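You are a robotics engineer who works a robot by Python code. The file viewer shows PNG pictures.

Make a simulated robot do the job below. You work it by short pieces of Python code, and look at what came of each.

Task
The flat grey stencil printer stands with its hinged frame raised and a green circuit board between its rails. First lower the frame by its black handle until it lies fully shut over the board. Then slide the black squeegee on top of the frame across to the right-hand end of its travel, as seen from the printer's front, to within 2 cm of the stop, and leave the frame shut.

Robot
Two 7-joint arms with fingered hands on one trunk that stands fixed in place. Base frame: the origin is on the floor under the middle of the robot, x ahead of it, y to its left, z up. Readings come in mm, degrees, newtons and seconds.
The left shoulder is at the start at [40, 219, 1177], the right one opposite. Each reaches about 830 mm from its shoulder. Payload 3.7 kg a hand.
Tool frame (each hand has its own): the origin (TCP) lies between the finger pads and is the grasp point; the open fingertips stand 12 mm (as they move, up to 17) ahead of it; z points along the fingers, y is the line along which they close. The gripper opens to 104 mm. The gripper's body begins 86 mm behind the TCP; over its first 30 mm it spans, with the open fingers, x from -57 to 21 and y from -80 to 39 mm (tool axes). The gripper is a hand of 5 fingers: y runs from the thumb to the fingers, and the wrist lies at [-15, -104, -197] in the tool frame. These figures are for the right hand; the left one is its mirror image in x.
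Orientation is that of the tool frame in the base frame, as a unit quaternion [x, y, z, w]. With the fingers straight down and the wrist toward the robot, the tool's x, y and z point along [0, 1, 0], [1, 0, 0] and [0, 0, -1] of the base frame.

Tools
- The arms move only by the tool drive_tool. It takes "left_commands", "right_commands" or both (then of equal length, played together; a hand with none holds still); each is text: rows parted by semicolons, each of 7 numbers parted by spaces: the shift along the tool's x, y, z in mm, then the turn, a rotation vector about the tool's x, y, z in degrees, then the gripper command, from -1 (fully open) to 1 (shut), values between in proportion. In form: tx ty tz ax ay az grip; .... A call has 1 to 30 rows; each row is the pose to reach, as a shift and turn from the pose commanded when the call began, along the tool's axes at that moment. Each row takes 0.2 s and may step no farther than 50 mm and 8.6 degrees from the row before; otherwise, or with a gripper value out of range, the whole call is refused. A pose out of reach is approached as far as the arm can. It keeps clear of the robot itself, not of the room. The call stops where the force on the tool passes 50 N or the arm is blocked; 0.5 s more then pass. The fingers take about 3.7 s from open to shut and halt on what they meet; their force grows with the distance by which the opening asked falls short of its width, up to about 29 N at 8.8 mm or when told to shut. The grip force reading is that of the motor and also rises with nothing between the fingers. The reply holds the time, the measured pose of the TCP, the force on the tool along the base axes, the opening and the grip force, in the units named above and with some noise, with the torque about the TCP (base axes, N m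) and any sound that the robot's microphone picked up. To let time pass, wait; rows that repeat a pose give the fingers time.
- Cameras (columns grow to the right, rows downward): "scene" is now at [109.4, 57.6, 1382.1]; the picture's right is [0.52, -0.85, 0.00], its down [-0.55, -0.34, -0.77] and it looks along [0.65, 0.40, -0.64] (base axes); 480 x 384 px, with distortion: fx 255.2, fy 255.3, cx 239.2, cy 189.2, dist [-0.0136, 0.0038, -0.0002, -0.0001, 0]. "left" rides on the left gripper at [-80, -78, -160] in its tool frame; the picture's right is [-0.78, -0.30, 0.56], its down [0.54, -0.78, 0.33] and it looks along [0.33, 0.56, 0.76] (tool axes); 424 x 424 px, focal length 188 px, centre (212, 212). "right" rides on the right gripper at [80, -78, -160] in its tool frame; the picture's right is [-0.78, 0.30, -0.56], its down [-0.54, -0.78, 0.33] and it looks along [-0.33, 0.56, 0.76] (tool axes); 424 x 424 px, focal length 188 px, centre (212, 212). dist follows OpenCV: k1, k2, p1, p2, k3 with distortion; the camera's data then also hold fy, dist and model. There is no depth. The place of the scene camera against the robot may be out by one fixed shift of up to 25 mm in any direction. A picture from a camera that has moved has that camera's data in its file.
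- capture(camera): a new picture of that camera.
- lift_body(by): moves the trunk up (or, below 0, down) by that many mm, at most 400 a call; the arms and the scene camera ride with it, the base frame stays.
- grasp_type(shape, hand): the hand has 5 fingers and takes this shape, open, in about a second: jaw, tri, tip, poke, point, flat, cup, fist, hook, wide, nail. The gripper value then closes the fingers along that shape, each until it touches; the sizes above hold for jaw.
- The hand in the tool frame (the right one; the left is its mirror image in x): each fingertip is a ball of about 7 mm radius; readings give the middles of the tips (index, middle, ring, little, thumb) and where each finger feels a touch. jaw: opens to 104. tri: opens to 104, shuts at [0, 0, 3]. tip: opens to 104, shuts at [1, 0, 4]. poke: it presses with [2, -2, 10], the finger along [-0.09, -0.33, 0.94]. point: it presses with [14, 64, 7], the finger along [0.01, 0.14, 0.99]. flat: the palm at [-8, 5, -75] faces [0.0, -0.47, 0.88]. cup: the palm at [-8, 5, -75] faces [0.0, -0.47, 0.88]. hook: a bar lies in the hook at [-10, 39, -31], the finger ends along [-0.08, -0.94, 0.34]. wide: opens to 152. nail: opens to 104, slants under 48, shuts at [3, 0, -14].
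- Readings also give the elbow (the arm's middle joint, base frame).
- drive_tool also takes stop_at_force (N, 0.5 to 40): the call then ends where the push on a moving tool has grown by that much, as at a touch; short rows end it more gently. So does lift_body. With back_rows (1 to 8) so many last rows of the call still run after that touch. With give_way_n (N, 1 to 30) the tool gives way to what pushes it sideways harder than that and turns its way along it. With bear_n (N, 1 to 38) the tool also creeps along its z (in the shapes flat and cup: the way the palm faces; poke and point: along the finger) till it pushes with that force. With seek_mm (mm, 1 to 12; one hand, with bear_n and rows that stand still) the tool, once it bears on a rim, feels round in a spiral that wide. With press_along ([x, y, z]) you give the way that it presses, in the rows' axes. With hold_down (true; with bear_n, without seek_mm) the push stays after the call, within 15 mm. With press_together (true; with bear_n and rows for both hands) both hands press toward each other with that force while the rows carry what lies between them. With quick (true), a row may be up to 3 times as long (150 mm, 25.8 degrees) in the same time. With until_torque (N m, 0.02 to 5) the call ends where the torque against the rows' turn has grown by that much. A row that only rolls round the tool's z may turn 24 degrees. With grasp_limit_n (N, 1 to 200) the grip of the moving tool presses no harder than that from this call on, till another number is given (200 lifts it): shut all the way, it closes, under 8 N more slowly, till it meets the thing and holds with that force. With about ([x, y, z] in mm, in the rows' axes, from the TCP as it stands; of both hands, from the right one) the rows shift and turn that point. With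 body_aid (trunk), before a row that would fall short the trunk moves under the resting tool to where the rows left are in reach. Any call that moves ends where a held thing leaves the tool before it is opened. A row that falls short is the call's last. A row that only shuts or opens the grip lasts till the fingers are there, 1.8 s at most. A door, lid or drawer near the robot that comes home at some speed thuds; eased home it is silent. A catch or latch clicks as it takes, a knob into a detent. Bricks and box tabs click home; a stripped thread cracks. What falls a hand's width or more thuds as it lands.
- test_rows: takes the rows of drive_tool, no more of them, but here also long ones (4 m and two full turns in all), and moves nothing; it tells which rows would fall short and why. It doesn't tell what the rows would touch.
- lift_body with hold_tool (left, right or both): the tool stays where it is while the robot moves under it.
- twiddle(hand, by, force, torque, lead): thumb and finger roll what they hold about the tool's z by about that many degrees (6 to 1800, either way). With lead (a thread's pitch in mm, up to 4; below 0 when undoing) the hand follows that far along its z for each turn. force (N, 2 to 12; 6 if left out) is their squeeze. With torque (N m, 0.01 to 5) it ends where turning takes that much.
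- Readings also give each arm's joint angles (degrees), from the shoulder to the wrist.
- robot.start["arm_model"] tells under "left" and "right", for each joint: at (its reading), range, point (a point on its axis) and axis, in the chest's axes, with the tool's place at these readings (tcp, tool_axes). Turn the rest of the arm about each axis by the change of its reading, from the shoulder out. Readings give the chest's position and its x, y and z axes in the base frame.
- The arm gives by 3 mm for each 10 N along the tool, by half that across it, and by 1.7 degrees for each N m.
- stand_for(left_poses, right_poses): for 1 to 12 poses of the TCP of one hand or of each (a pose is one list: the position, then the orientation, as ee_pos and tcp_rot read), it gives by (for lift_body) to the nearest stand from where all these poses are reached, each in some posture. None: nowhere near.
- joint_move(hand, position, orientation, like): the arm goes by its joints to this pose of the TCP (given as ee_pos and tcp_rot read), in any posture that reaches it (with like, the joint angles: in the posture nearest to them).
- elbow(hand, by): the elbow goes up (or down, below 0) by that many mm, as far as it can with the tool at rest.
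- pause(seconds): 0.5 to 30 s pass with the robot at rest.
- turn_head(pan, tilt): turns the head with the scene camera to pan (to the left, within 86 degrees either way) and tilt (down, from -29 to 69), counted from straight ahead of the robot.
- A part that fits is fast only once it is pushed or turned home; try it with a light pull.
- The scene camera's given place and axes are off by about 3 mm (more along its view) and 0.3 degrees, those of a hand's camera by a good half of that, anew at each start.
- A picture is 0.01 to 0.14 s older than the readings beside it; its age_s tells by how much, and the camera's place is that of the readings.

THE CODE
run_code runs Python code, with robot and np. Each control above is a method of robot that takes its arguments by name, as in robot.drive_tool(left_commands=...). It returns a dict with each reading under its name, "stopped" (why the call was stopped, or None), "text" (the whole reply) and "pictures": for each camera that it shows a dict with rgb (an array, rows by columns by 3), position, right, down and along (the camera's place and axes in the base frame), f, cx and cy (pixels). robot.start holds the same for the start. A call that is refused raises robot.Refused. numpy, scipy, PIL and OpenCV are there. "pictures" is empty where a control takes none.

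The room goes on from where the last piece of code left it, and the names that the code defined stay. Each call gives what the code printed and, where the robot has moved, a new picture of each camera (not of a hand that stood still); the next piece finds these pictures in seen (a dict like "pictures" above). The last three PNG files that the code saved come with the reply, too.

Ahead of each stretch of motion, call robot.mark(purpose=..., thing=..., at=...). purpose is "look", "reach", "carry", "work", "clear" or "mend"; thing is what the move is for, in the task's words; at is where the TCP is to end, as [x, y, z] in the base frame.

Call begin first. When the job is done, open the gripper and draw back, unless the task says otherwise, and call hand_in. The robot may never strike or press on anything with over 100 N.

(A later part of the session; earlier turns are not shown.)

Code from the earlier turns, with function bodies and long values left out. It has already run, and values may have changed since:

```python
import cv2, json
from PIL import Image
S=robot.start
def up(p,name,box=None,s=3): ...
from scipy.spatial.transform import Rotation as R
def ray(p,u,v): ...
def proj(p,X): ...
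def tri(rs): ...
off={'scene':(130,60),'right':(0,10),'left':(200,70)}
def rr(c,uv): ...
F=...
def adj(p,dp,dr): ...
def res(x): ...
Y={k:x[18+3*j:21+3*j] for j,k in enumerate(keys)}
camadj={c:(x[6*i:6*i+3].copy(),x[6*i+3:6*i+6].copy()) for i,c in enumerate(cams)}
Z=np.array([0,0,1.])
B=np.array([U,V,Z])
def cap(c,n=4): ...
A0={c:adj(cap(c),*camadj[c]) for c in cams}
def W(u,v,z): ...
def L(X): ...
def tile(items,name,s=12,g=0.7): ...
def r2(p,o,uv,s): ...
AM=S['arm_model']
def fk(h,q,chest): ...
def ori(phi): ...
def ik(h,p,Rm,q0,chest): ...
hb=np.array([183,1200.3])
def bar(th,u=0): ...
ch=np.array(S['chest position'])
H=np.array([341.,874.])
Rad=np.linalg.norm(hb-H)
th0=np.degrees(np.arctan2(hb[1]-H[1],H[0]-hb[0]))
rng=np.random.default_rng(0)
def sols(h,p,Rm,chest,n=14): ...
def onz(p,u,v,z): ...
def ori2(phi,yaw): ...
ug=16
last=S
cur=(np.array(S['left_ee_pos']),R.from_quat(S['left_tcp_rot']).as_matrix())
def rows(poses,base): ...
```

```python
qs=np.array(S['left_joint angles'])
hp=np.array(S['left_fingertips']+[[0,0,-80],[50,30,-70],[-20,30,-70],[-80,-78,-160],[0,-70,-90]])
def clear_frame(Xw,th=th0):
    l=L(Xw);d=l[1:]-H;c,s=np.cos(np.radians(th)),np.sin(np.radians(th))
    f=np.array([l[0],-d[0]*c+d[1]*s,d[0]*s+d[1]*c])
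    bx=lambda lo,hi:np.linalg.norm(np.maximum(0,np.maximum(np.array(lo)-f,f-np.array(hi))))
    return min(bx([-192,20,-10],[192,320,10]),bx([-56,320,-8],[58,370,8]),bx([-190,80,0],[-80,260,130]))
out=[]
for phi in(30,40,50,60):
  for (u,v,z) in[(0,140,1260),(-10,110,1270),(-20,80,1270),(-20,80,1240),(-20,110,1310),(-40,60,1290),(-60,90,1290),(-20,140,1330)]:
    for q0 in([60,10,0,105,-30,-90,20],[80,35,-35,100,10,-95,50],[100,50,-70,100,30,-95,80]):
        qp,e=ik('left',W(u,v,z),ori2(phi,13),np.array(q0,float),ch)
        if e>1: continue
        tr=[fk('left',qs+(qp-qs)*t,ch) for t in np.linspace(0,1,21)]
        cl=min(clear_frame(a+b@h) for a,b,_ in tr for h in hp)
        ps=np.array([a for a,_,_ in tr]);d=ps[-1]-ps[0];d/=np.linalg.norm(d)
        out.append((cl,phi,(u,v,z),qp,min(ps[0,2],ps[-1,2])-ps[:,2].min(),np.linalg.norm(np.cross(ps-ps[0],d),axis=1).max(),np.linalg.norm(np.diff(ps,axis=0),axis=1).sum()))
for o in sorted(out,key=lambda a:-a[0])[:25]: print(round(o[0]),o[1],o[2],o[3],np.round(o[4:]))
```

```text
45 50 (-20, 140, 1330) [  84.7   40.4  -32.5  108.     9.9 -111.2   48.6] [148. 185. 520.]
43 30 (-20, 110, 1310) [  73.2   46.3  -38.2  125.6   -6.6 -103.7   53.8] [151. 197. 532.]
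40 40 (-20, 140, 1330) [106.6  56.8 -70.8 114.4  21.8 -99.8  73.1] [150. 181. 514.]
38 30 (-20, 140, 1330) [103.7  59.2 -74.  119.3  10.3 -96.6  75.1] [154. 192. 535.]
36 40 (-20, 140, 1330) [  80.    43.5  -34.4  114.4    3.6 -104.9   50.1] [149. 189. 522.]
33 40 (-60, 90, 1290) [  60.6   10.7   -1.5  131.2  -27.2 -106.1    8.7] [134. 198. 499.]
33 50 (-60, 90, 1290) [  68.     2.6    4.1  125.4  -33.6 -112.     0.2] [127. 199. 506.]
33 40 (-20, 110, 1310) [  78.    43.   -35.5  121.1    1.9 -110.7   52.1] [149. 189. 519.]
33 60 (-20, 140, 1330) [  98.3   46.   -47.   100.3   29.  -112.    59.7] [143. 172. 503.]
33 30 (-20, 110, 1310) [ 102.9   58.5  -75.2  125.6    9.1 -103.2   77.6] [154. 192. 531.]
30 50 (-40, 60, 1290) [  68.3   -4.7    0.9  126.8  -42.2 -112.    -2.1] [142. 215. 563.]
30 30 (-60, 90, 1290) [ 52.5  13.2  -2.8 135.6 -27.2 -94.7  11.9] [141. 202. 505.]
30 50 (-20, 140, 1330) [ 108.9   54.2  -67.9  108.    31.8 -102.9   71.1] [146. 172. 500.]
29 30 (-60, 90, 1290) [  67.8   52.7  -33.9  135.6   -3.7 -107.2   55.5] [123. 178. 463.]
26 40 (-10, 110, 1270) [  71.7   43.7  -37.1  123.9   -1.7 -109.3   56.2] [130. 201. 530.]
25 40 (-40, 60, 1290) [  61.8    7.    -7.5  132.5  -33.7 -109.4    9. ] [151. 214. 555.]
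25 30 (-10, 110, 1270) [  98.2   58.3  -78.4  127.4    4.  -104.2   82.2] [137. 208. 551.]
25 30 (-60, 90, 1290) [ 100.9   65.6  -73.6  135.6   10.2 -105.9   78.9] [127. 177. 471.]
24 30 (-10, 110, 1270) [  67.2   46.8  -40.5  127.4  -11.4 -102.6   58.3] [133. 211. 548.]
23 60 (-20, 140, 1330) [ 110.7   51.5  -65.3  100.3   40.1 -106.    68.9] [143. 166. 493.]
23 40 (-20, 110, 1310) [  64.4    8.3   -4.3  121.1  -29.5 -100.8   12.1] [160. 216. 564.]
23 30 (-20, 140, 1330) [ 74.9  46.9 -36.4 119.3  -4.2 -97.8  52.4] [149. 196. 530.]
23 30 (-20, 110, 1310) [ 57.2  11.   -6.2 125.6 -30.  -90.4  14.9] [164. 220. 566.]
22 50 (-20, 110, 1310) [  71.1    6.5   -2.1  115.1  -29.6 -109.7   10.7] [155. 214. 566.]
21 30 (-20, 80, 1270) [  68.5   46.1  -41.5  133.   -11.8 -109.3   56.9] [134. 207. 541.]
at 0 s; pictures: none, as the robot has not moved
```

```python
from scipy.optimize import minimize
PH0,PH1=65,47
Rp=ori2(60,13);pre=bar(th0,ug)-75*ori2(PH0,13)[:,2]
q2,e=ik('left',pre,Rp,np.array([66,15,-6,102,-20,-105,25.]),ch);print(q2,e,L(pre),fk('left',q2,ch)[2][3])
def leg(qa,qb,n=9):
    tr=[fk('left',qa+(qb-qa)*t,ch) for t in np.linspace(0,1,n)]
    ps=np.array([a for a,_,_ in tr])
    rot=sum(np.degrees(R.from_matrix(tr[i][1].T@tr[i+1][1]).magnitude()) for i in range(n-1))
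    return np.linalg.norm(np.diff(ps,axis=0),axis=1).sum(),min(ps[0,2],ps[-1,2])-ps[:,2].min(),min(clear_frame(a+b@h) for a,b,_ in tr[:-1] for h in hp[:5]),rot,tr
def cost(q1):
    a=leg(qs,q1);b=leg(q1,q2)
    return a[0]+b[0]+1.5*(a[3]+b[3])+0.7*(np.linalg.norm(q1-qs)+np.linalg.norm(q2-q1))+0.3*(max(0,a[1]-28)**2+max(0,b[1]-28)**2+max(0,60-a[2])**2+max(0,60-b[2])**2)+3*max(0,abs(q1[5])-104)**2+3*max(0,q1[1]-66)**2
s=minimize(cost,(qs+q2)/2,method='BFGS',options=dict(maxiter=60,eps=1e-3));q1=s.x;print(q1,s.fun)
for qa,qb in[(qs,q1),(q1,q2)]:
    l=leg(qa,qb);print(np.round(l[:4]))
    for a,b,pts in l[4]:print('  ',L(a),(B@b[:,2]*100).round(),pts[3],pts[5])
```

```text
[  69.9   14.2   -4.4  104.8  -18.1 -110.5   23. ] 0.0010620846514051076 [  -0.9  152.1 1266.5] [ 336.   296.1 1091.5]
[  38.6   41.5   37.3  124.4   43.5 -104.    19.5] 660.7384348493474
[172.   2.  69.  46.]
   [-227.6   86.3 1320.8] [  -0.    0. -100.] [  26.8  499.9 1327.4] [ 248.6  477.1 1518.2]
   [-241.   100.9 1292.7] [   3.    3. -100.] [  30.4  520.2 1281. ] [ 239.8  495.  1484.9]
   [-245.9  113.7 1267.2] [  7.   8. -99.] [  40.1  532.6 1233.1] [ 233.5  505.5 1452.1]
   [-243.4  124.6 1245.8] [ 13.  13. -98.] [  55.9  536.8 1185.6] [ 229.2  509.1 1420.7]
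   [-235.   133.2 1229.3] [ 20.  18. -96.] [  77.1  532.8 1140.2] [ 226.4  506.8 1391.5]
   [-222.5  139.2 1218.3] [ 27.  24. -93.] [ 102.9  520.7 1098.6] [ 224.6  499.5 1364.8]
   [-207.7  142.2 1212.3] [ 35.  29. -89.] [ 132.3  500.6 1062.3] [ 223.2  487.8 1341. ]
   [-192.3  141.8 1210.8] [ 43.  34. -84.] [ 163.8  473.2 1032.4] [ 221.8  472.6 1320. ]
   [-177.7  138.1 1212.5] [ 51.  38. -77.] [ 195.9  439.2 1009.7] [ 219.9  454.6 1301.8]
[213.  10.  51.  28.]
   [-177.7  138.1 1212.5] [ 51.  38. -77.] [ 195.9  439.2 1009.7] [ 219.9  454.6 1301.8]
   [-158.9  153.6 1206.2] [ 50.  37. -79.] [ 217.   424.  1011.4] [ 247.7  446.5 1302.3]
   [-137.5  165.4 1202.6] [ 47.  36. -80.] [ 237.7  407.9 1015.7] [ 275.3  433.4 1305.6]
   [-114.2  173.2 1202.3] [ 45.  35. -82.] [ 257.8  390.9 1022.7] [ 301.9  415.4 1311.8]
   [ -90.1  177.1 1206. ] [ 41.  36. -84.] [ 276.8  373.1 1032.2] [ 326.5  392.7 1320.7]
   [ -65.9  177.  1214.2] [ 37.  37. -85.] [ 294.4  354.7 1044. ] [ 348.2  365.4 1332.3]
   [ -42.5  172.9 1227. ] [ 33.  40. -86.] [ 310.3  335.6 1058. ] [ 366.3  334.  1346.1]
   [ -20.6  164.7 1244.5] [ 28.  44. -86.] [ 324.3  316.1 1074. ] [ 380.1  298.8 1361.5]
   [  -0.9  152.1 1266.5] [ 22.  49. -84.] [ 336.   296.1 1091.5] [ 389.2  260.5 1377.9]
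at 0 s; pictures: none, as the robot has not moved
```

```python
hp=np.array([[0,0,0],[-6,59,2],[43,57,-19],[0,-59,1],[0,0,-80]],float)
out=[]
for phi in(45,55):
  for (u,v,z) in[(-170,105,1245),(-130,110,1240),(-150,120,1230),(-110,110,1220),(-150,100,1220),(-190,110,1260)]:
    for q0 in([40,40,30,124,35,-100,20],[55,45,0,124,20,-100,45],[45,20,20,124,0,-100,10]):
        qp,e=ik('left',W(u,v,z),ori2(phi,22),np.array(q0,float),ch)
        l=leg(qs,qp,15)
        print(phi,(u,v,z),qp,round(e,1),np.round(l[:4]),l[4][-1][2][3])
```

```text
45 (-170, 105, 1245) [  41.    40.8   24.2  140.6   18.9 -106.9   30.3] 0.0 [224.  39.  62.  65.] [ 208.1  433.1 1013.6]
45 (-170, 105, 1245) [  37.8   46.    23.7  140.6   22.1 -104.7   36.3] 0.0 [217.  38.  63.  65.] [ 186.1  453.7 1020.7]
45 (-170, 105, 1245) [  50.9   23.5   27.9  140.6    6.6 -111.5    9.1] 0.0 [241.  35.  63.  67.] [ 274.3  354.7 1011.5]
45 (-130, 110, 1240) [  43.3   37.5   14.3  138.8   10.8 -105.    32.7] 0.0 [295.  56.  34.  67.] [ 224.7  417.  1011.3]
45 (-130, 110, 1240) [  40.2   47.6   11.4  138.8   16.5 -102.4   43.7] 0.0 [283.  52.  38.  68.] [ 191.2  456.8 1030.5]
45 (-130, 110, 1240) [  49.6   19.8   20.3  138.8   -0.5 -106.8   12. ] 0.0 [309.  54.  37.  66.] [ 277.8  333.7 1001. ]
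45 (-150, 120, 1230) [  38.3   37.6   21.3  138.7   14.  -101.6   30.2] 0.0 [257.  41.  42.  65.] [207.8 419.1 996.7]
45 (-150, 120, 1230) [ 34.5  45.2  19.9 138.7  17.9 -99.3  38.7] 0.0 [250.  40.  43.  65.] [ 179.6  449.6 1009.4]
45 (-150, 120, 1230) [  46.7   20.7   26.1  138.7    3.9 -104.7   10.2] 0.0 [268.  37.  46.  66.] [266.3 340.3 990.7]
45 (-110, 110, 1220) [  40.    34.2   11.4  139.3    5.5 -102.    33.5] 0.0 [333.  57.  12.  67.] [222.3 401.4 992. ]
45 (-110, 110, 1220) [  37.4   46.4    7.1  139.3   11.7 -100.    46.8] 0.0 [320.  54.  15.  70.] [ 187.6  451.1 1018.5]
45 (-110, 110, 1220) [  45.    16.8   17.9  139.3   -3.9 -102.3   13.8] 0.0 [343.  56.  16.  66.] [267.  317.3 978.5]
45 (-150, 100, 1220) [  40.5   33.7   21.8  141.    12.6 -106.7   26.4] 8.4 [264.  39.  38.  64.] [223.1 401.8 993.3]
45 (-150, 100, 1220) [  37.    40.9   20.3  141.    16.9 -104.5   34.8] 8.5 [257.  38.  39.  64.] [ 196.6  432.9 1002.5]
45 (-150, 100, 1220) [  48.5   17.4   26.6  141.     1.6 -109.     6.6] 8.4 [275.  33.  43.  66.] [276.8 323.3 993.5]
45 (-190, 110, 1260) [  42.9   43.5   27.6  138.4   23.2 -107.7   28.8] 0.0 [190.  35.  81.  64.] [ 205.5  445.  1027.3]
45 (-190, 110, 1260) [  40.4   47.    27.5  138.4   25.5 -106.    32.8] 0.0 [184.  35.  81.  64.] [ 189.6  457.9 1030.7]
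45 (-190, 110, 1260) [  50.3   32.7   29.   138.4   15.1 -112.    15.7] 0.0 [204.  35.  81.  66.] [ 252.5  399.5 1025.2]
55 (-170, 105, 1245) [  44.5   53.9   18.   134.9   31.8 -112.    45.7] 0.0 [208.  32.  68.  61.] [ 181.1  479.8 1062.7]
55 (-170, 105, 1245) [  44.5   53.9   18.   134.9   31.8 -112.    45.7] 0.0 [208.  32.  68.  61.] [ 181.   479.8 1062.7]
55 (-170, 105, 1245) [  44.5   53.9   18.   134.9   31.8 -112.    45.7] 0.0 [208.  32.  68.  61.] [ 181.1  479.7 1062.6]
55 (-130, 110, 1240) [  49.6   49.1    7.5  133.3   23.8 -112.    46.7] 0.0 [279.  48.  41.  62.] [ 209.6  461.2 1060.8]
55 (-130, 110, 1240) [  49.6   49.1    7.5  133.3   23.8 -112.    46.8] 0.0 [279.  48.  41.  62.] [ 209.5  461.3 1060.8]
55 (-130, 110, 1240) [  49.6   49.1    7.6  133.3   23.8 -112.    46.7] 0.0 [280.  48.  41.  62.] [ 209.6  461.1 1060.7]
55 (-150, 120, 1230) [  46.1   42.3   17.   133.4   20.1 -112.    36. ] 0.0 [256.  37.  43.  60.] [ 219.5  437.7 1032.8]
55 (-150, 120, 1230) [  43.7   48.    15.6  133.4   24.5 -109.6   42.3] 0.0 [247.  35.  46.  61.] [ 197.9  459.2 1041.9]
55 (-150, 120, 1230) [  46.1   42.3   17.1  133.4   20.1 -112.    35.9] 0.0 [256.  37.  43.  60.] [ 219.6  437.6 1032.8]
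55 (-110, 110, 1220) [  47.5   40.6    7.3  134.3   14.8 -112.    41.6] 0.0 [322.  51.  16.  63.] [ 230.   428.1 1032.1]
55 (-110, 110, 1220) [  46.7   46.6    4.7  134.3   19.3 -110.1   48.3] 0.0 [314.  48.  19.  64.] [ 211.4  451.4 1044.7]
55 (-110, 110, 1220) [  47.5   40.5    7.3  134.3   14.7 -112.    41.6] 0.1 [322.  51.  16.  63.] [ 230.1  427.9 1031.9]
55 (-150, 100, 1220) [  41.5   48.4   16.1  138.    25.3 -112.    45. ] 0.0 [247.  32.  43.  62.] [ 191.2  460.7 1037.1]
55 (-150, 100, 1220) [  41.5   48.4   16.1  138.    25.3 -112.    45.1] 0.0 [247.  32.  43.  62.] [ 191.2  460.8 1037.2]
55 (-150, 100, 1220) [  41.5   48.4   16.1  138.    25.2 -112.    45. ] 0.0 [247.  32.  43.  62.] [ 191.3  460.7 1037. ]
55 (-190, 110, 1260) [  45.6   56.2   21.3  132.4   35.3 -112.    43.5] 0.0 [177.  30.  86.  59.] [ 174.8  487.4 1073.1]
55 (-190, 110, 1260) [  45.6   56.2   21.3  132.4   35.3 -112.    43.5] 0.0 [177.  30.  86.  59.] [ 174.8  487.4 1073.1]
55 (-190, 110, 1260) [  45.6   56.2   21.3  132.4   35.3 -112.    43.5] 0.0 [177.  30.  86.  59.] [ 174.8  487.4 1073.1]
at 0 s; pictures: none, as the robot has not moved
```

```python
p1=W(-175,118,1252);R1=ori2(50,18)
qp,e=ik('left',p1,R1,np.array([44,40,22,135,20,-106,32.]),ch);l=leg(qs,qp,15);print(qp,e,np.round(l[:4]))
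def show(r):
    global last;last=r
    print('stopped',r['stopped'],'t',r['clock'],'L',L(r['left_ee_pos']),'F(uvz)',B@np.array(r['left_ft_force']),'T',r['left_ft_torque'],'gap',r['left_finger_gap'],r['left_finger_force'],'q',r['left_joint angles'],'elbow',r['left_elbow'],'chest',r.get('chest position'))
    for k in r:
        if 'sound' in k or 'touch' in k or 'feel' in k: print(k,r[k])
if l[2]>55 and l[1]<45:
    robot.mark(purpose='reach',thing='black handle of the frame',at=p1.round().tolist())
    r=robot.joint_move(hand='left',position=p1.tolist(),orientation=R.from_matrix(R1).as_quat().tolist(),like=qp.tolist());show(r);print(r['text'])
    cur=(p1,R1)
```

```text
[  47.    46.5   17.8  134.9   20.1 -112.    33.3] 0.0051152331019840465 [227.  41.  63.  63.]
stopped None t 3.2 L [-174.4  118.6 1253.5] F(uvz) [-0.6  0.6 -0.8] T [-0.02, -0.01, 0.01] gap 103.6 0.0 q [32.2, 130.7, -16.4, 134.7, 46.7, -54.0, 106.6] elbow [-50.7, 461.8, 1358.2] chest [0.2, 2.5, 1177.7]
clock: 3.2
left_ee_pos: [413.5, 448.7, 1253.5]
left_tcp_rot: [0.402, 0.839, 0.257, 0.263]
left_ft_force: [0.0, 0.9, -0.8]
left_ft_torque: [-0.02, -0.01, 0.01]
left_finger_gap: 103.6
left_finger_force: 0.0
left_shape: jaw
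left_fingertips: [[-6.1, 58.7, 2.2], [10.6, 59.5, 3.4], [28.2, 60.5, -0.5], [43.1, 57.2, -18.6], [-0.1, -58.8, 1.4]]
left_joint angles: [32.2, 130.7, -16.4, 134.7, 46.7, -54.0, 106.6]
left_elbow: [-50.7, 461.8, 1358.2]
right_ee_pos: [292.9, 33.1, 1350.6]
right_tcp_rot: [0.707, 0.707, -0.001, 0.001]
right_ft_force: [0.1, -0.1, 0.0]
right_ft_torque: [0.0, 0.03, 0.02]
right_finger_gap: 103.5
right_finger_force: 0.0
right_shape: jaw
right_fingertips: [[6.2, 58.1, 2.6], [-10.6, 58.9, 4.3], [-28.3, 58.8, -0.5], [-42.7, 57.1, -19.2], [0.1, -58.9, 2.2]]
right_joint angles: [151.6, 11.4, -81.5, 89.0, 114.5, -102.8, 82.1]
right_elbow: [189.5, -258.8, 1454.9]
trunk travel left (down, up): [-414.0, 57.0]
chest position: [0.2, 2.5, 1177.7]
chest axes: [[1.0, 0.0, -0.0001], [0.0, 1.0, -0.0018], [0.0001, 0.0018, 1.0]]
head pan, tilt: [31.6, 39.8]
at 3 s; pictures: scene, left
```

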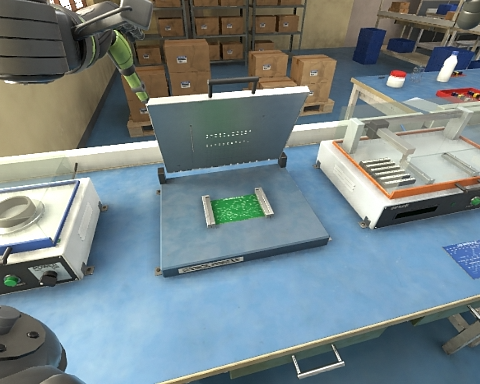

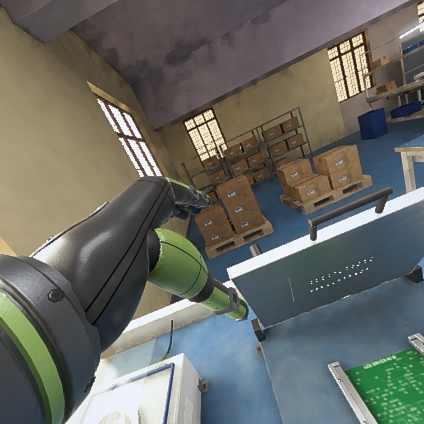

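```python
def manifold(q,sgn,n=40,step=8):
    p,Rm,_=fk('left',q,ch);prev=None;out=[]
    for i in range(n):
        J=[]
        a0,b0,pts=fk('left',q,ch)
        for j in range(7):
            d=np.zeros(7);d[j]=.01;a,b,_=fk('left',q+d,ch)
            J.append(np.concatenate([a-a0,np.degrees(R.from_matrix(b@b0.T).as_rotvec())*3])/.01)
        J=np.array(J).T;nv=np.linalg.svd(J)[2][-1]
        if prev is None:
            if (fk('left',q+nv,ch)[2][3][2]-pts[3][2])*sgn<0:nv=-nv
        elif nv@prev<0:nv=-nv
        prev=nv;out.append((q.copy(),pts[3]))
        q=q+step*nv+np.linalg.pinv(J)@np.concatenate([p-a0,np.degrees(R.from_matrix(Rm@b0.T).as_rotvec())*3])
    return out
qn=np.array(last['left_joint angles']);print(fk('left',qn,ch)[2][5])
for q,el in manifold(qn,-1,44)[::2]:print(q,el)
A1=adj(cap('left',2),[0,0,0],[0,0,0])
tile([(A1,(215,160,424,350))],'a.png',5)
```

```text
[ 220.6  358.9 1327.9]
[ 32.2 130.7 -16.4 134.7  46.7 -54.  106.6] [ -51.7  463.3 1360.5]
[ 36.7 121.1 -14.8 134.7  48.  -61.9  97.9] [ -39.6  493.6 1318.1]
[ 42.4 111.3 -14.7 134.7  47.7 -69.9  90. ] [ -20.   516.7 1273.5]
[ 50.7 102.6 -18.  134.7  46.5 -77.   83.1] [   3.3  530.3 1233.6]
[ 62.1  97.8 -26.5 134.7  45.4 -81.   79.2] [  18.1  534.9 1210.9]
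[ 73.8  95.7 -36.8 134.7  44.8 -82.9  77.3] [  25.6  536.3 1199.9]
[ 85.4  94.6 -47.6 134.7  44.4 -84.   76.2] [  30.4  536.8 1193.3]
[ 97.   94.  -58.6 134.7  44.1 -84.8  75.3] [  33.8  537.1 1188.7]
[108.5  93.6 -69.7 134.7  43.9 -85.4  74.7] [  36.6  537.2 1185.2]
[120.   93.4 -80.8 134.7  43.6 -86.   74.1] [  39.1  537.3 1182.1]
[131.5  93.4 -91.9 134.7  43.4 -86.5  73.6] [  41.4  537.3 1179.2]
[ 143.    93.5 -103.   134.7   43.2  -87.    73. ] [  43.8  537.3 1176.4]
[ 154.5   93.7 -114.1  134.7   43.   -87.5   72.4] [  46.4  537.2 1173.3]
[ 166.    94.2 -125.1  134.7   42.7  -88.2   71.7] [  49.7  537.1 1169.6]
[ 177.6   95.  -136.   134.7   42.3  -89.    70.8] [  54.   536.7 1164.9]
[ 189.3   96.3 -146.7  134.7   41.7  -90.3   69.4] [  60.5  536.  1157.9]
[ 201.    99.1 -156.7  134.7   40.6  -92.6   66.8] [  72.5  534.  1146. ]
[ 211.6  105.1 -163.8  134.7   38.   -96.9   61.6] [  97.   527.3 1123.3]
[ 218.7  114.1 -165.6  134.7   33.4 -102.8   53.3] [ 133.5  511.2 1093.4]
[ 223.6  123.4 -164.9  134.7   27.6 -108.    44.1] [ 171.6  487.4 1069. ]
[ 227.7  132.4 -163.3  134.7   21.  -112.2   34.4] [ 208.2  457.8 1052. ]
[ 231.5  141.  -161.2  134.7   13.8 -115.1   24.3] [ 241.8  424.3 1042.6]
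at 3 s; pictures: a.png
```

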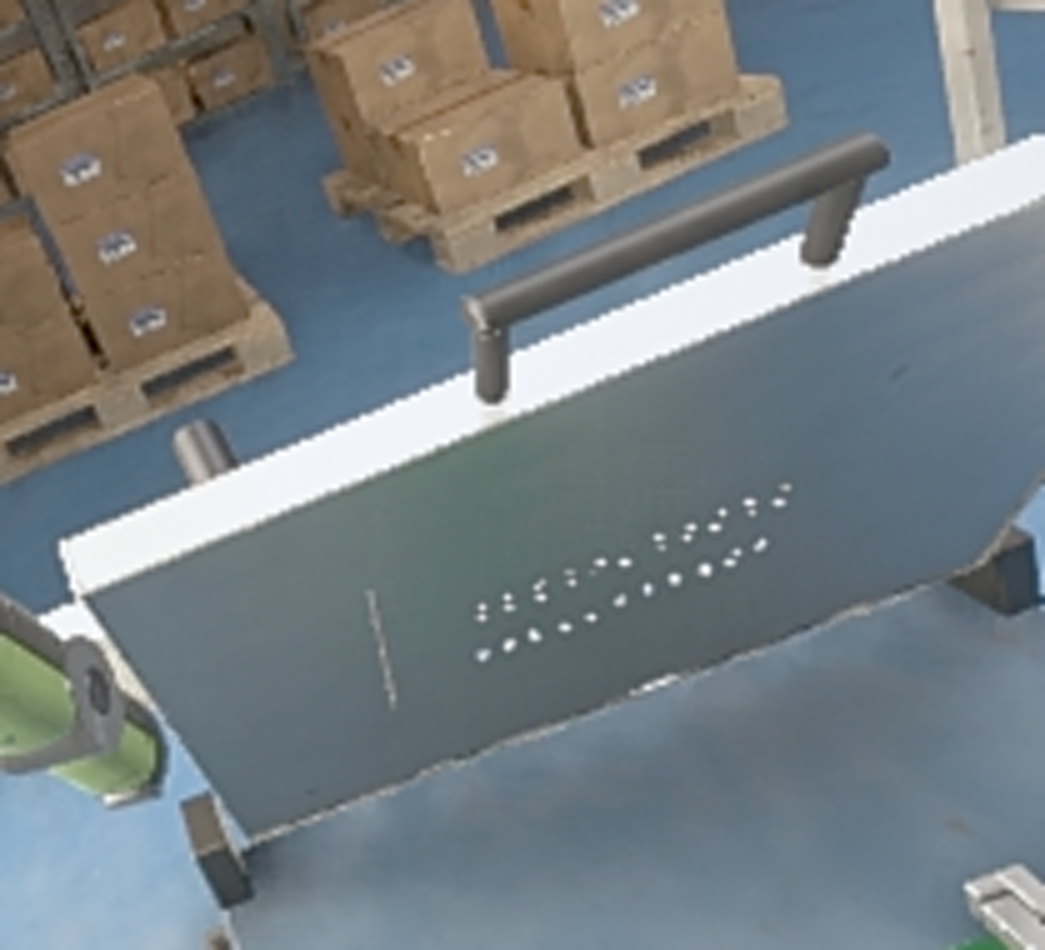

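```python
for n,uv in dict(hL=(472,314),hR=(880,148),pL=(493,397),pR=(819,259),fTLu=(80,598),fTLt=(58,543),fBLu=(250,842)).items():
    Xx,e=tri([r2(A1,(215,160),uv,5)]*2+[r2(A0[c],off[c],F[n][c],5) for c in F[n]]);print(n,L(Xx),e)
for phi in(40,50):
  for (u,v,z) in[(0,135,1255),(-10,120,1275),(-60,120,1255)]:
    for q0 in([55,15,-5,110,-25,-92,25],[65,45,-35,115,0,-95,60],[95,60,-70,115,20,-95,80]):
        qp,e=ik('left',W(u,v,z),ori2(phi,15),np.array(q0,float),ch)
        l=leg(qn,qp,15)
        print(phi,(u,v,z),qp,round(e,1),np.round(l[:4]),l[4][-1][2][3],L(l[4][7][0]))
```

```text
hL [ -53.3  183.6 1200.2] [0.7 0.7 0.3 1.2 0.6]
hR [  56.8  182.  1199.9] [0.9 0.9 0.8 0.6 1.1]
pL [ -48.3  201.1 1161.2] [0.4 0.4 1.1 0.5 1. ]
pR [  52.   200.5 1162. ] [0.2 0.2 0.3 0.4 0.3]
fTLu [-187.9  192.5 1157.2] [0.2 0.2 0.6 0.3]
fTLt [-188.4  209.4 1166.4] [0.9 0.9 1.3 0.5]
fBLu [-186.1  317.1  892.4] [1.  1.  1.1 1.3]
40 (0, 135, 1255) [ 53.9  14.2  -6.4 120.8 -24.5 -93.2  24.1] 0.0 [212.   0.  40.  40.] [ 300.7  295.7 1013.4] [ -99.3  169.1 1285.6]
40 (0, 135, 1255) [  67.3   45.1  -35.5  120.8   -2.  -101.6   58.8] 0.0 [243.  21.  33.  13.] [ 260.5  436.1 1104.3] [-144.3  181.1 1237.2]
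40 (0, 135, 1255) [ 95.1  58.1 -71.8 120.8  13.6 -99.2  82. ] 0.0 [309.  57.  20.  29.] [ 222.6  478.6 1201.5] [-169.1  182.4 1200.6]
40 (-10, 120, 1275) [ 57.5  14.   -6.6 122.8 -24.3 -98.   21.4] 0.0 [205.   0.  57.  41.] [ 310.9  294.4 1029.9] [-105.2  163.7 1294.2]
40 (-10, 120, 1275) [  70.6   44.7  -34.7  122.8    0.  -105.6   56.5] 0.0 [233.  10.  51.  14.] [ 265.7  434.7 1116.9] [-147.3  174.3 1245.3]
40 (-10, 120, 1275) [  97.9   58.1  -70.1  122.8   16.6 -102.3   80. ] 0.0 [297.  47.  35.  29.] [ 220.9  478.8 1210.9] [-169.8  174.9 1209.4]
40 (-60, 120, 1255) [ 51.5  18.3   0.6 130.9 -18.2 -99.2  18.7] 0.0 [153.   0.  75.  44.] [ 288.3  319.5 1006.9] [-106.1  141.4 1293.1]
40 (-60, 120, 1255) [  62.3   54.8  -27.8  130.9    5.8 -103.8   59.5] 0.0 [154.  12.  65.  11.] [ 217.1  473.3 1106. ] [-151.8  153.8 1243.8]
40 (-60, 120, 1255) [ 95.3  69.  -68.8 130.9  18.5 -99.1  81.7] 0.0 [232.  46.  58.  24.] [ 169.7  509.  1198.3] [-184.8  158.5 1211. ]
50 (0, 135, 1255) [  60.6   11.9   -4.1  116.1  -22.4 -102.9   21.8] 0.0 [242.   0.  42.  44.] [ 320.6  284.  1043.6] [-122.9  182.4 1299.8]
50 (0, 135, 1255) [  71.6   42.1  -32.4  116.1    6.4 -107.8   56.8] 0.0 [258.  18.  35.  17.] [ 275.6  424.2 1118.3] [-153.7  186.9 1242.3]
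50 (0, 135, 1255) [  97.4   56.4  -68.   116.1   25.4 -101.3   80.2] 0.0 [312.  55.  20.  34.] [ 228.4  473.4 1211.1] [-170.7  184.2 1203.1]
50 (-10, 120, 1275) [  64.2   11.8   -4.5  117.6  -22.7 -107.4   19.6] 0.0 [236.   0.  60.  45.] [ 328.6  283.2 1061.5] [-129.7  177.6 1308.3]
50 (-10, 120, 1275) [  75.    41.6  -31.7  117.6    7.9 -112.    55. ] 0.0 [250.   6.  53.  18.] [ 280.4  422.3 1132. ] [-157.2  181.  1250.4]
50 (-10, 120, 1275) [ 100.2   56.3  -66.4  117.6   28.  -104.6   78.7] 0.0 [302.  45.  35.  34.] [ 227.1  472.9 1220.8] [-171.9  177.6 1211.7]
50 (-60, 120, 1255) [  59.1   16.4    1.8  125.9  -17.3 -109.8   16.5] 0.0 [180.   0.  78.  47.] [ 311.4  309.8 1039.8] [-132.8  156.2 1308.4]
50 (-60, 120, 1255) [  67.5   50.8  -25.   125.9   14.  -110.9   56.8] 0.0 [169.   8.  66.  14.] [ 238.3  460.1 1116.4] [-162.1  160.2 1249.7]
50 (-60, 120, 1255) [  98.1   67.   -65.2  125.9   30.9 -101.7   79.8] 0.0 [237.  44.  57.  29.] [ 178.1  504.3 1207.1] [-186.9  160.5 1213.1]
at 3 s; pictures: none, as the robot has not moved
```

```python
p1=W(-2,125,1252);R1=ori2(40,13)
qp,e=ik('left',p1,R1,np.array([54,14,-6,120,-24,-93,24.]),ch);l=leg(qn,qp,15);print(qp,e,np.round(l[:4]))
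for a,b,pts in l[4][::2]:print(L(a),pts[3],round(min(clear_frame(a+b@h) for h in hp)))
robot.mark(purpose='reach',thing='black handle of the frame',at=p1.round().tolist())
r=robot.joint_move(hand='left',position=p1.tolist(),orientation=R.from_matrix(R1).as_quat().tolist(),like=qp.tolist());show(r)
cur=(p1,R1)
for p0,pe in[(62,47),(55,47),(50,50)]:
    ps=[(bar(th0*(1-t),ug),ori2(p0+(pe-p0)*t,13),-1) for t in np.linspace(0,1,13)]
    r=robot.test_rows(left_commands=rows(ps,cur));print(p0,r['text'])
```

```text
[ 53.9  13.7  -8.3 122.1 -27.3 -95.6  23.4] 0.0009401082298136638 [211.   0.  40.  41.]
[-173.6  117.  1255.1] [ -51.7  463.3 1360.5] 123
[-151.7  136.2 1262.4] [ -16.   511.2 1291.4] 113
[-130.2  152.4 1271.4] [  33.3  534.7 1218.8] 98
[-109.6  164.2 1278.8] [  92.   531.7 1149.8] 73
[ -88.8  170.1 1281.3] [ 154.7  502.6 1090.7] 52
[ -65.3  167.8 1277. ] [ 214.9  449.8 1046.5] 40
[ -36.6  154.  1266.3] [ 265.8  377.7 1020.2] 52
[  -2.  125. 1252.] [ 301.3  292.4 1012.7] 68
Traceback (most recent call last):
  File "code15", line 6, in <module>
    r=robot.joint_move(hand='left',position=p1.tolist(),orientation=R.from_matrix(R1).as_quat().tolist(),like=qp.tolist());show(r)
Refused: it found no way there; nothing moved
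at 3 s; pictures: scene
```

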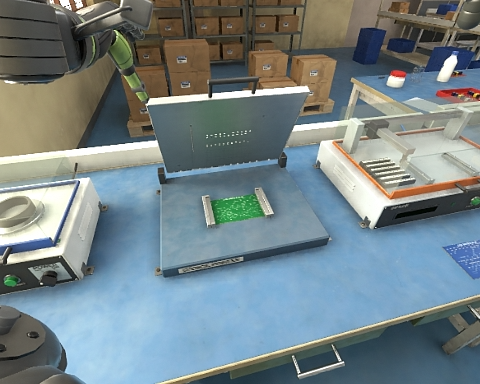

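```python
print(robot.test_rows(left_commands=rows([(p1,R1,-1)],cur))['text'])
pose=lambda p,Rm:list(map(float,p))+R.from_matrix(Rm).as_quat().tolist()
print(robot.stand_for(left_poses=[pose(p1,R1)]+[pose(bar(th0*(1-t),ug),ori2(55-8*t,13)) for t in np.linspace(0,1,9)])['text'])
for phi,yw in((35,13),(40,20),(45,25)):
  for (u,v,z) in[(-20,110,1290),(-40,130,1310),(-60,110,1275),(-100,125,1280),(0,140,1310)]:
        qp,e=ik('left',W(u,v,z),ori2(phi,yw),np.array([54,18,-6,120,-24,-93,24.]),ch)
        l=leg(qn,qp,15)
        print(phi,(u,v,z),qp,round(e,1),np.round(l[:4]),l[4][-1][2][3],L(l[4][7][0]))
```

```text
every row is in reach
left fingertips at the last pose, as now bent (base frame): [[573.0, 355.0, 1295.0], [564.0, 370.0, 1293.0], [552.0, 383.0, 1294.0], [529.0, 386.0, 1301.0], [516.0, 306.0, 1206.0]]
by: 0.0
35 (-20, 110, 1290) [ 57.7  16.6  -9.6 125.6 -26.  -97.8  21.3] 0.0 [192.   0.  65.  41.] [ 308.4  307.1 1032.3] [-103.4  157.4 1292.5]
35 (-40, 130, 1310) [ 60.6  19.3  -5.6 123.3 -21.1 -96.9  19.1] 0.0 [182.   0.  80.  41.] [ 311.2  322.5 1048.6] [-116.7  160.5 1312.7]
35 (-60, 110, 1275) [ 52.9  20.3  -3.8 132.2 -21.2 -98.7  19.4] 0.0 [148.   0.  81.  44.] [ 289.9  328.6 1015. ] [-104.6  139.4 1292.1]
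35 (-100, 125, 1280) [ 51.8  24.2   4.3 133.6 -13.5 -98.3  16.4] 0.0 [134.   0.  96.  46.] [ 279.3  351.4 1016. ] [-114.8  131.6 1308.4]
35 (0, 140, 1310) [ 61.9  16.2  -9.5 116.4 -25.  -92.8  22.6] 0.0 [229.   0.  61.  39.] [ 319.   304.8 1052.1] [-112.2  179.1 1308.2]
40 (-20, 110, 1290) [  59.    15.4   -3.7  125.9  -17.9 -100.    21.6] 0.0 [191.   0.  76.  39.] [ 312.9  302.6 1038.2] [-105.9  151.4 1301.3]
40 (-40, 130, 1310) [ 62.2  18.1   0.1 123.  -13.4 -99.5  19.3] 0.0 [187.   0.  89.  40.] [ 316.2  318.1 1055.9] [-121.   155.7 1321.8]
40 (-60, 110, 1275) [  54.7   18.8    2.5  132.   -12.7 -101.4   19.4] 0.0 [152.   0.  91.  42.] [ 296.7  322.6 1021.8] [-108.5  134.3 1301.9]
40 (-100, 125, 1280) [  54.4   22.5   10.4  132.6   -5.3 -101.6   16. ] 0.0 [148.   0. 103.  43.] [ 288.7  344.6 1024.9] [-121.4  128.2 1319.4]
40 (0, 140, 1310) [ 63.1  15.2  -4.  116.7 -17.4 -94.8  22.6] 0.0 [229.   0.  72.  38.] [ 322.5  301.3 1057.9] [-114.7  173.3 1316.7]
45 (-20, 110, 1290) [  61.    14.     0.8  125.   -12.7 -103.    22. ] 0.0 [198.   0.  85.  40.] [ 318.8  296.7 1046.8] [-111.9  150.1 1310.4]
45 (-40, 130, 1310) [  64.4   16.7    4.2  121.6   -8.6 -102.6   19.7] 0.0 [199.   0.  95.  41.] [ 322.3  312.5 1065.7] [-128.5  155.4 1330.8]
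45 (-60, 110, 1275) [  57.2   17.2    7.   130.7   -7.4 -104.9   19.5] 0.0 [162.   0.  97.  42.] [ 305.   315.8 1031.6] [-115.9  133.8 1311.9]
45 (-100, 125, 1280) [  57.5   21.    14.5  130.7   -0.6 -105.6   16. ] 0.0 [165.   0. 108.  44.] [ 298.8  337.9 1036.8] [-131.4  129.1 1330. ]
45 (0, 140, 1310) [ 64.9  14.    0.1 115.7 -12.4 -97.6  22.9] 0.0 [238.   0.  79.  40.] [ 327.4  296.5 1066.5] [-121.   172.1 1325.2]
at 3 s; pictures: scene
```

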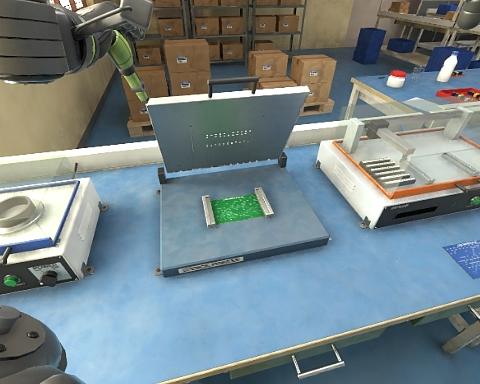

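```python
for (u,v,z) in[(-20,112,1288),(-60,110,1275)]:
    p1=W(u,v,z);R1=ori2(40,20)
    qp,e=ik('left',p1,R1,np.array([54,18,-6,120,-24,-93,24.]),ch)
    robot.mark(purpose='reach',thing='black handle of the frame',at=p1.round().tolist())
    try:
        r=robot.joint_move(hand='left',position=p1.tolist(),orientation=R.from_matrix(R1).as_quat().tolist(),like=qp.tolist())
    except robot.Refused as ex:
        print((u,v,z),ex);continue
    show(r);cur=(p1,R1)
    for p0,pe in[(62,47),(55,47),(50,50)]:
        ps=[(bar(th0*(1-t),ug),ori2(p0+(pe-p0)*t,13),-1) for t in np.linspace(0,1,13)]
        print(p0,robot.test_rows(left_commands=rows(ps,cur))['text'])
    break
```

```text
stopped None t 6.0 L [ -19.8  111.6 1288.4] F(uvz) [0.3 0.3 0.3] T [0.01, -0.03, 0.01] gap 103.6 0.0 q [-24.2, 124.8, 44.8, 125.6, 34.9, -83.7, 108.7] elbow [132.9, 470.1, 1346.9] chest [-0.4, 1.9, 1176.7]
62 left hand would fall short: row 9, 10, 11, 12, 13 (row 9: joint 1, 2 at its end (1 is at the shoulder); short by 17.0 mm and 1.0 degrees; another posture of the arm reaches the last pose; with body_aid the robot looks for a place from which the rows are in reach)
left fingertips at the last pose, as now bent (base frame): [[486.0, 242.0, 912.0], [477.0, 256.0, 910.0], [465.0, 269.0, 910.0], [443.0, 273.0, 919.0], [422.0, 185.0, 832.0]]
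55 left hand would fall short: row 9, 10, 11, 12, 13 (row 9: joint 1, 2, 6 at its end (1 is at the shoulder); short by 26.0 mm and 1.0 degrees; another posture of the arm reaches the last pose; with body_aid the robot looks for a place from which the rows are in reach)
left fingertips at the last pose, as now bent (base frame): [[486.0, 242.0, 912.0], [477.0, 256.0, 910.0], [465.0, 269.0, 910.0], [443.0, 273.0, 919.0], [422.0, 185.0, 832.0]]
50 left hand would fall short: row 9, 10, 11, 12, 13 (row 9: joint 1, 2, 6 at its end (1 is at the shoulder); short by 27.0 mm and 0.0 degrees; another posture of the arm reaches the last pose; with body_aid the robot looks for a place from which the rows are in reach)
left fingertips at the last pose, as now bent (base frame): [[488.0, 243.0, 910.0], [479.0, 257.0, 907.0], [467.0, 270.0, 908.0], [445.0, 275.0, 917.0], [421.0, 184.0, 835.0]]
at 6 s; pictures: scene, left
```

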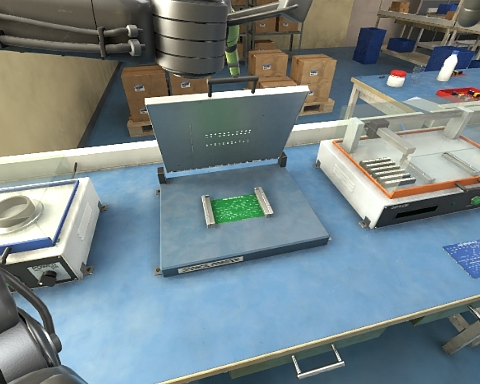

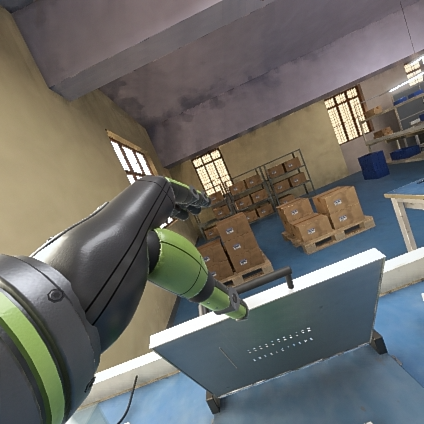

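```python
qm=np.array(last['left_joint angles'])
print('seeded from previous',ik('left',W(-175,118,1252),ori2(50,18),qs,ch),ik('left',p1,R1,qn,ch))
print(np.round(leg(qs,qn,15)[:4]),np.round(leg(qn,qm,15)[:4]))
qx,e=ik('left',W(-2,125,1252),ori2(40,13),qn,ch);print(qx,np.round(leg(qn,qx,15)[:4]))
for q,el in manifold(qm,-1,16)[::2]:print(q,el)
print()
for dz in(0,-100,-200,-300):
  for phi in(50,65,80,95):
    o=[]
    for yw in(13,25,40):
        q,e=ik('left',bar(0,ug),ori2(phi,yw),np.array([-50,138,50,125,50,-95,130.]),ch+[0,0,dz]);o.append((round(e),q.round().astype(int).tolist()))
    print(dz,phi,o)
```

```text
seeded from previous (array([ 12.4,  81.7,  30.7, 134.9,  40.8, -91.3,  68.1]), np.float64(0.026444586302058745)) (array([ -7.5, 144. ,  18.1, 125.8,  40. , -68.6, 129.3]), np.float64(0.015386031181510728))
[134.   0. 124.  72.] [160.   0. 101.  17.]
[-20.9 144.   26.8 122.1  40.  -79.7 126. ] [186.   0.  70.  15.]
[-24.2 124.8  44.8 125.6  34.9 -83.7 108.7] [ 131.9  471.6 1348.8]
[-32.7 120.7  55.6 125.6  32.5 -87.4 103.2] [ 144.8  483.4 1321.3]
[-42.  118.3  66.9 125.6  30.2 -90.3  98.4] [ 157.2  489.9 1297.4]
[-51.7 116.9  78.3 125.6  27.9 -92.7  94.1] [ 168.8  493.4 1275.5]
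[-61.5 116.4  89.8 125.6  25.6 -94.9  89.8] [ 179.9  494.5 1254.8]
[-71.3 116.8 101.2 125.6  23.2 -96.8  85.5] [ 191.1  493.5 1234.1]
[-81.  118.2 112.5 125.6  20.4 -98.7  80.9] [ 202.9  490.3 1212.7]
[ -90.2  120.6  123.7  125.6   17.2 -100.4   75.6] [ 215.8  484.1 1189.5]

0 50 [(88, [-63, 144, 25, 135, 18, -83, 159]), (82, [-63, 144, 18, 136, 6, -81, 168]), (84, [-63, 143, 15, 136, -5, -80, 169])]
0 65 [(59, [-63, 144, 28, 133, 27, -76, 160]), (54, [-63, 144, 23, 134, 16, -75, 169]), (65, [-63, 137, 20, 135, 2, -71, 169])]
0 80 [(31, [-63, 144, 30, 129, 37, -68, 158]), (27, [-63, 144, 26, 131, 25, -67, 169]), (46, [-63, 132, 24, 133, 10, -61, 169])]
0 95 [(5, [-63, 144, 33, 123, 49, -59, 152]), (3, [-63, 142, 27, 127, 32, -57, 169]), (28, [-63, 128, 27, 129, 19, -50, 169])]
-100 50 [(45, [-63, 144, 39, 140, 27, -101, 152]), (36, [-63, 144, 31, 141, 14, -99, 161]), (33, [-63, 144, 22, 141, -3, -98, 169])]
-100 65 [(17, [-63, 144, 45, 137, 39, -96, 152]), (8, [-63, 144, 37, 140, 25, -95, 164]), (17, [-63, 136, 29, 141, 4, -88, 169])]
-100 80 [(0, [-63, 139, 51, 133, 50, -88, 145]), (0, [-63, 133, 46, 138, 35, -84, 154]), (4, [-63, 128, 36, 141, 13, -78, 167])]
-100 95 [(0, [-61, 132, 54, 127, 63, -76, 132]), (0, [-62, 124, 52, 133, 50, -71, 141]), (0, [-63, 116, 45, 138, 29, -64, 156])]
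-200 50 [(17, [-59, 144, 54, 141, 38, -112, 142]), (16, [-61, 144, 52, 141, 29, -112, 148]), (34, [-63, 144, 39, 141, 8, -110, 162])]
-200 65 [(0, [-52, 144, 55, 137, 54, -102, 143]), (8, [-52, 138, 52, 141, 43, -97, 148]), (32, [-45, 137, 39, 141, 31, -83, 159])]
-200 80 [(0, [-49, 136, 59, 132, 66, -90, 133]), (0, [-50, 128, 57, 138, 55, -85, 139]), (14, [-45, 122, 47, 141, 42, -73, 148])]
-200 95 [(0, [-50, 130, 62, 124, 79, -83, 121]), (0, [-49, 122, 60, 131, 70, -77, 129]), (0, [-50, 113, 57, 139, 55, -69, 140])]
-300 50 [(5, [-45, 144, 63, 137, 53, -112, 132]), (10, [-40, 142, 56, 141, 47, -104, 140]), (36, [-33, 139, 46, 141, 40, -89, 147])]
-300 65 [(0, [-39, 141, 63, 131, 68, -100, 128]), (0, [-39, 133, 62, 138, 58, -95, 133]), (16, [-34, 126, 54, 141, 49, -82, 139])]
-300 80 [(0, [-39, 135, 67, 124, 79, -95, 119]), (0, [-38, 128, 66, 131, 72, -88, 126]), (0, [-39, 118, 64, 139, 60, -80, 134])]
-300 95 [(0, [-42, 132, 71, 115, 91, -92, 110]), (0, [-40, 124, 69, 122, 86, -85, 118]), (0, [-39, 115, 67, 131, 76, -75, 129])]
at 6 s; pictures: none, as the robot has not moved
```

```python
for dz,p0,pe in[(80,97,83),(80,97,87),(100,95,80),(100,95,84)]:
    d=Z*dz
    ps=[(bar(th0,ug)+d-25*ori2(p0,13)[:,2],ori2(p0,13),-1)]+[(bar(th0*(1-t),ug)+d,ori2(p0+(pe-p0)*t,13),-1) for t in np.linspace(0,1.03,13)]
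    ps+=[(W(10,-20,1060)+d,ori2(90,0),-1),(W(-130,170,1040)+d,ori2(90,0),-1),(W(-130,170,950)+d,ori2(90,0),-1),(W(140,170,950)+d,ori2(90,0),-1)]
    print(dz,p0,pe,robot.test_rows(left_commands=rows(ps,cur))['text'].split('\n')[0])
    q=qm
    for i,(p,Rm,g) in enumerate(ps):
        q,e=ik('left',p,Rm,q,ch)
        if i in(0,1,7,13,16,17):print('   ',i,q,round(e,1))
```

```text
80 97 83 left hand would fall short: row 18 (row 18: joint 1, 2 at its end (1 is at the shoulder); short by 52.0 mm and 0.0 degrees; another posture of the arm reaches the last pose; with body_aid the robot looks for a place from which the rows are in reach)
    0 [-50.9 144.   81.4  47.7  84.5 -95.5  57.4] 0.1
    1 [-52.6 141.2  81.2  54.4  84.3 -93.9  61.7] 0.0
    7 [-55.6 126.7  77.8 114.4  75.7 -94.1 106.5] 0.0
    13 [-63.  142.3  44.2 130.7  47.9 -81.9 149.9] 0.0
    16 [-49.9 107.6  51.  106.1  64.4 -78.3  79.9] 0.0
    17 [-63.  144.   53.6  80.2  75.2 -60.8  93.2] 48.1
80 97 87 left hand would fall short: row 18 (row 18: joint 1, 2 at its end (1 is at the shoulder); short by 52.0 mm and 0.0 degrees; another posture of the arm reaches the last pose; with body_aid the robot looks for a place from which the rows are in reach)
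    0 [-50.9 144.   81.4  47.7  84.5 -95.5  57.4] 0.1
    1 [-52.6 141.2  81.2  54.4  84.3 -93.9  61.7] 0.0
    7 [-55.8 126.5  78.2 113.   77.6 -93.7 105.4] 0.0
    13 [-63.  139.   46.1 129.6  50.8 -78.8 145.6] 0.0
    16 [-49.7 107.7  50.8 106.1  64.5 -78.2  79.9] 0.0
    17 [-63.  144.   53.6  80.2  75.2 -60.8  93.2] 48.1
100 95 80 left hand would fall short: row 18 (row 18: joint 1, 2 at its end (1 is at the shoulder); short by 49.0 mm and 0.0 degrees; another posture of the arm reaches the last pose; with body_aid the robot looks for a place from which the rows are in reach)
    0 [-52.4 144.   89.7  48.3  77.1 -98.   56.9] 3.7
    1 [-54.5 142.6  89.4  52.2  77.3 -97.3  59.8] 0.0
    7 [ -60.6  127.2   87.1  114.    72.6 -100.4  104.6] 0.0
    13 [-63.  141.5  47.7 132.3  48.  -87.1 148.2] 0.0
    16 [-51.2 107.3  56.4 105.4  65.5 -81.7  77.4] 0.0
    17 [-63.  144.   56.8  78.9  75.5 -64.   90.9] 45.5
100 95 84 left hand would fall short: row 18 (row 18: joint 1, 2 at its end (1 is at the shoulder); short by 49.0 mm and 0.0 degrees; another posture of the arm reaches the last pose; with body_aid the robot looks for a place from which the rows are in reach)
    0 [-52.4 144.   89.7  48.3  77.1 -98.   56.9] 3.7
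    1 [-54.5 142.6  89.4  52.2  77.3 -97.3  59.8] 0.0
    7 [ -60.8  127.    87.5  112.6   74.4 -100.   103.7] 0.0
    13 [-63.  138.3  49.7 131.2  50.9 -84.  144.2] 0.0
    16 [-51.  107.3  56.1 105.4  65.5 -81.6  77.5] 0.0
    17 [-63.  144.   56.8  78.9  75.5 -64.   90.9] 45.5
at 6 s; pictures: scene
```

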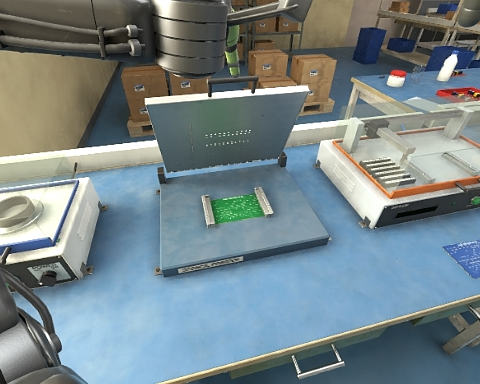

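```python
from scipy.spatial.transform import Slerp
gnow=-1.
G=lambda gap:1-gap/52
def line(a,b,g0,g1,n):
    sl=Slerp([0,1],R.from_matrix([a[1],b[1]]));o=[]
    for i in range(1,n+1):
        t=i/n;s=0.5*t+0.5*(3*t*t-2*t**3);s=min(s,1)
        o.append((a[0]+(b[0]-a[0])*s,sl(s).as_matrix(),g0+(g1-g0)*t))
    return o
def meas(r): return (np.array(r['left_ee_pos']),R.from_quat(r['left_tcp_rot']).as_matrix())
def drive(ps,**kw):
    global cur,gnow
    r=robot.drive_tool(left_commands=rows(ps,cur),**kw);show(r)
    cur=meas(r) if r['stopped'] else ps[-1][:2];gnow=ps[-1][2]
    return r
PH0,PH1=92,84
Rg=ori2(PH0,13);pg=bar(th0,ug)+2*Rg[:,2]
tgt=bar(th0,ug-3)+Z*102
ps=line(cur,(tgt,Rg),-1,G(64),10)
t=robot.test_rows(left_commands=rows(ps,cur))['text'];print(t)
if t.startswith('every'):
    robot.mark(purpose='reach',thing='black handle of the frame',at=pg.round().tolist())
    r=drive(ps)
    if not r['stopped'] and np.linalg.norm(meas(r)[0]-tgt)<5:
        r=robot.lift_body(by=-80);show(r);cur=meas(r)
```

```text
every row is in reach
left fingertips at the last pose, as now bent (base frame): [[638.0, 400.0, 1299.0], [627.0, 412.0, 1294.0], [615.0, 425.0, 1294.0], [600.0, 437.0, 1309.0], [551.0, 321.0, 1302.0]]
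stopped None t 8.5 L [  12.4  183.6 1300.7] F(uvz) [-0.2  0.6 -0.1] T [0.02, 0.05, 0.03] gap 65.7 0.1 q [-39.1, 144.2, 56.9, 57.4, 98.5, -83.9, 62.6] elbow [217.4, 389.3, 1377.9] chest [2.7, 1.2, 1174.9]
stopped None t 10.0 L [  12.3  181.  1221.4] F(uvz) [-0.5 -0.1  1.4] T [0.0, 0.0, 0.0] gap 66.4 0.0 q [-39.2, 144.2, 57.2, 57.5, 98.1, -83.9, 62.8] elbow [218.2, 390.2, 1294.8] chest [2.5, 2.1, 1095.9]
at 10 s; pictures: scene, right, left
```

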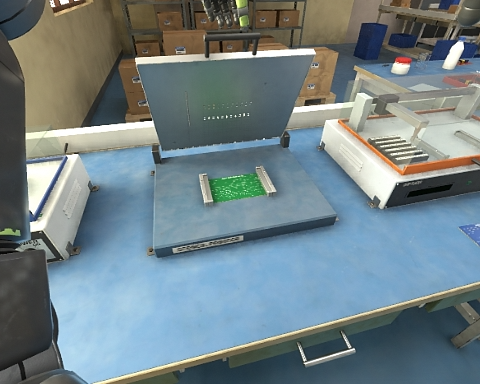

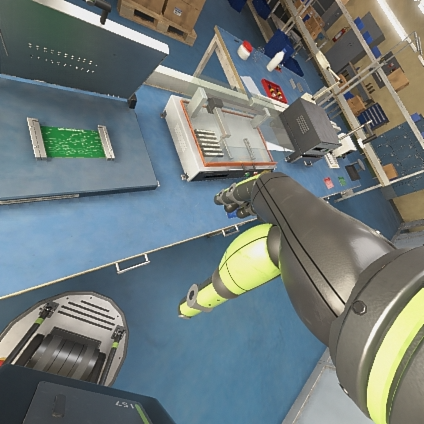

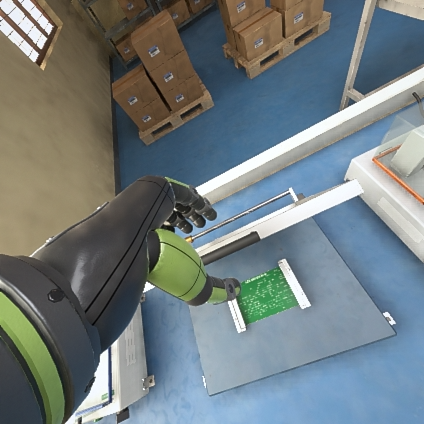

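```python
A2={'left':cap('left',2),'scene':adj(cap('scene',2),*camadj['scene'])}
def over(p,box,pts,name,s=6,g=0.7):
    a=(255*(p['rgb'][box[1]:box[3],box[0]:box[2]]/255.)**g).astype(np.uint8)
    a=cv2.resize(a,None,fx=s,fy=s,interpolation=cv2.INTER_CUBIC)
    for Xw in pts:
        uv=(proj(p,Xw)-box[:2]+.5)*s;cv2.circle(a,tuple(int(round(v)) for v in uv),3,(255,0,0),-1)
    Image.fromarray(a).save(name)
pts=[bar(th0,u) for u in(-53,-25,0,25,56.5)]+[cur[0]+cur[1]@np.array(t) for t in last['left_fingertips']]+[Y['fTRu'],Y['fTRt']]
over(A2['left'],(160,160,370,330),pts,'a.png',5);over(A2['scene'],(180,0,290,70),pts,'b.png',9)
print(last['left_fingertips'])
```

```text
[[-6.4, 39.5, 3.8], [11.3, 39.0, 4.6], [26.8, 40.6, 0.5], [42.9, 42.2, -11.3], [0.0, -39.9, 3.2]]
at 10 s; pictures: a.png, b.png
```

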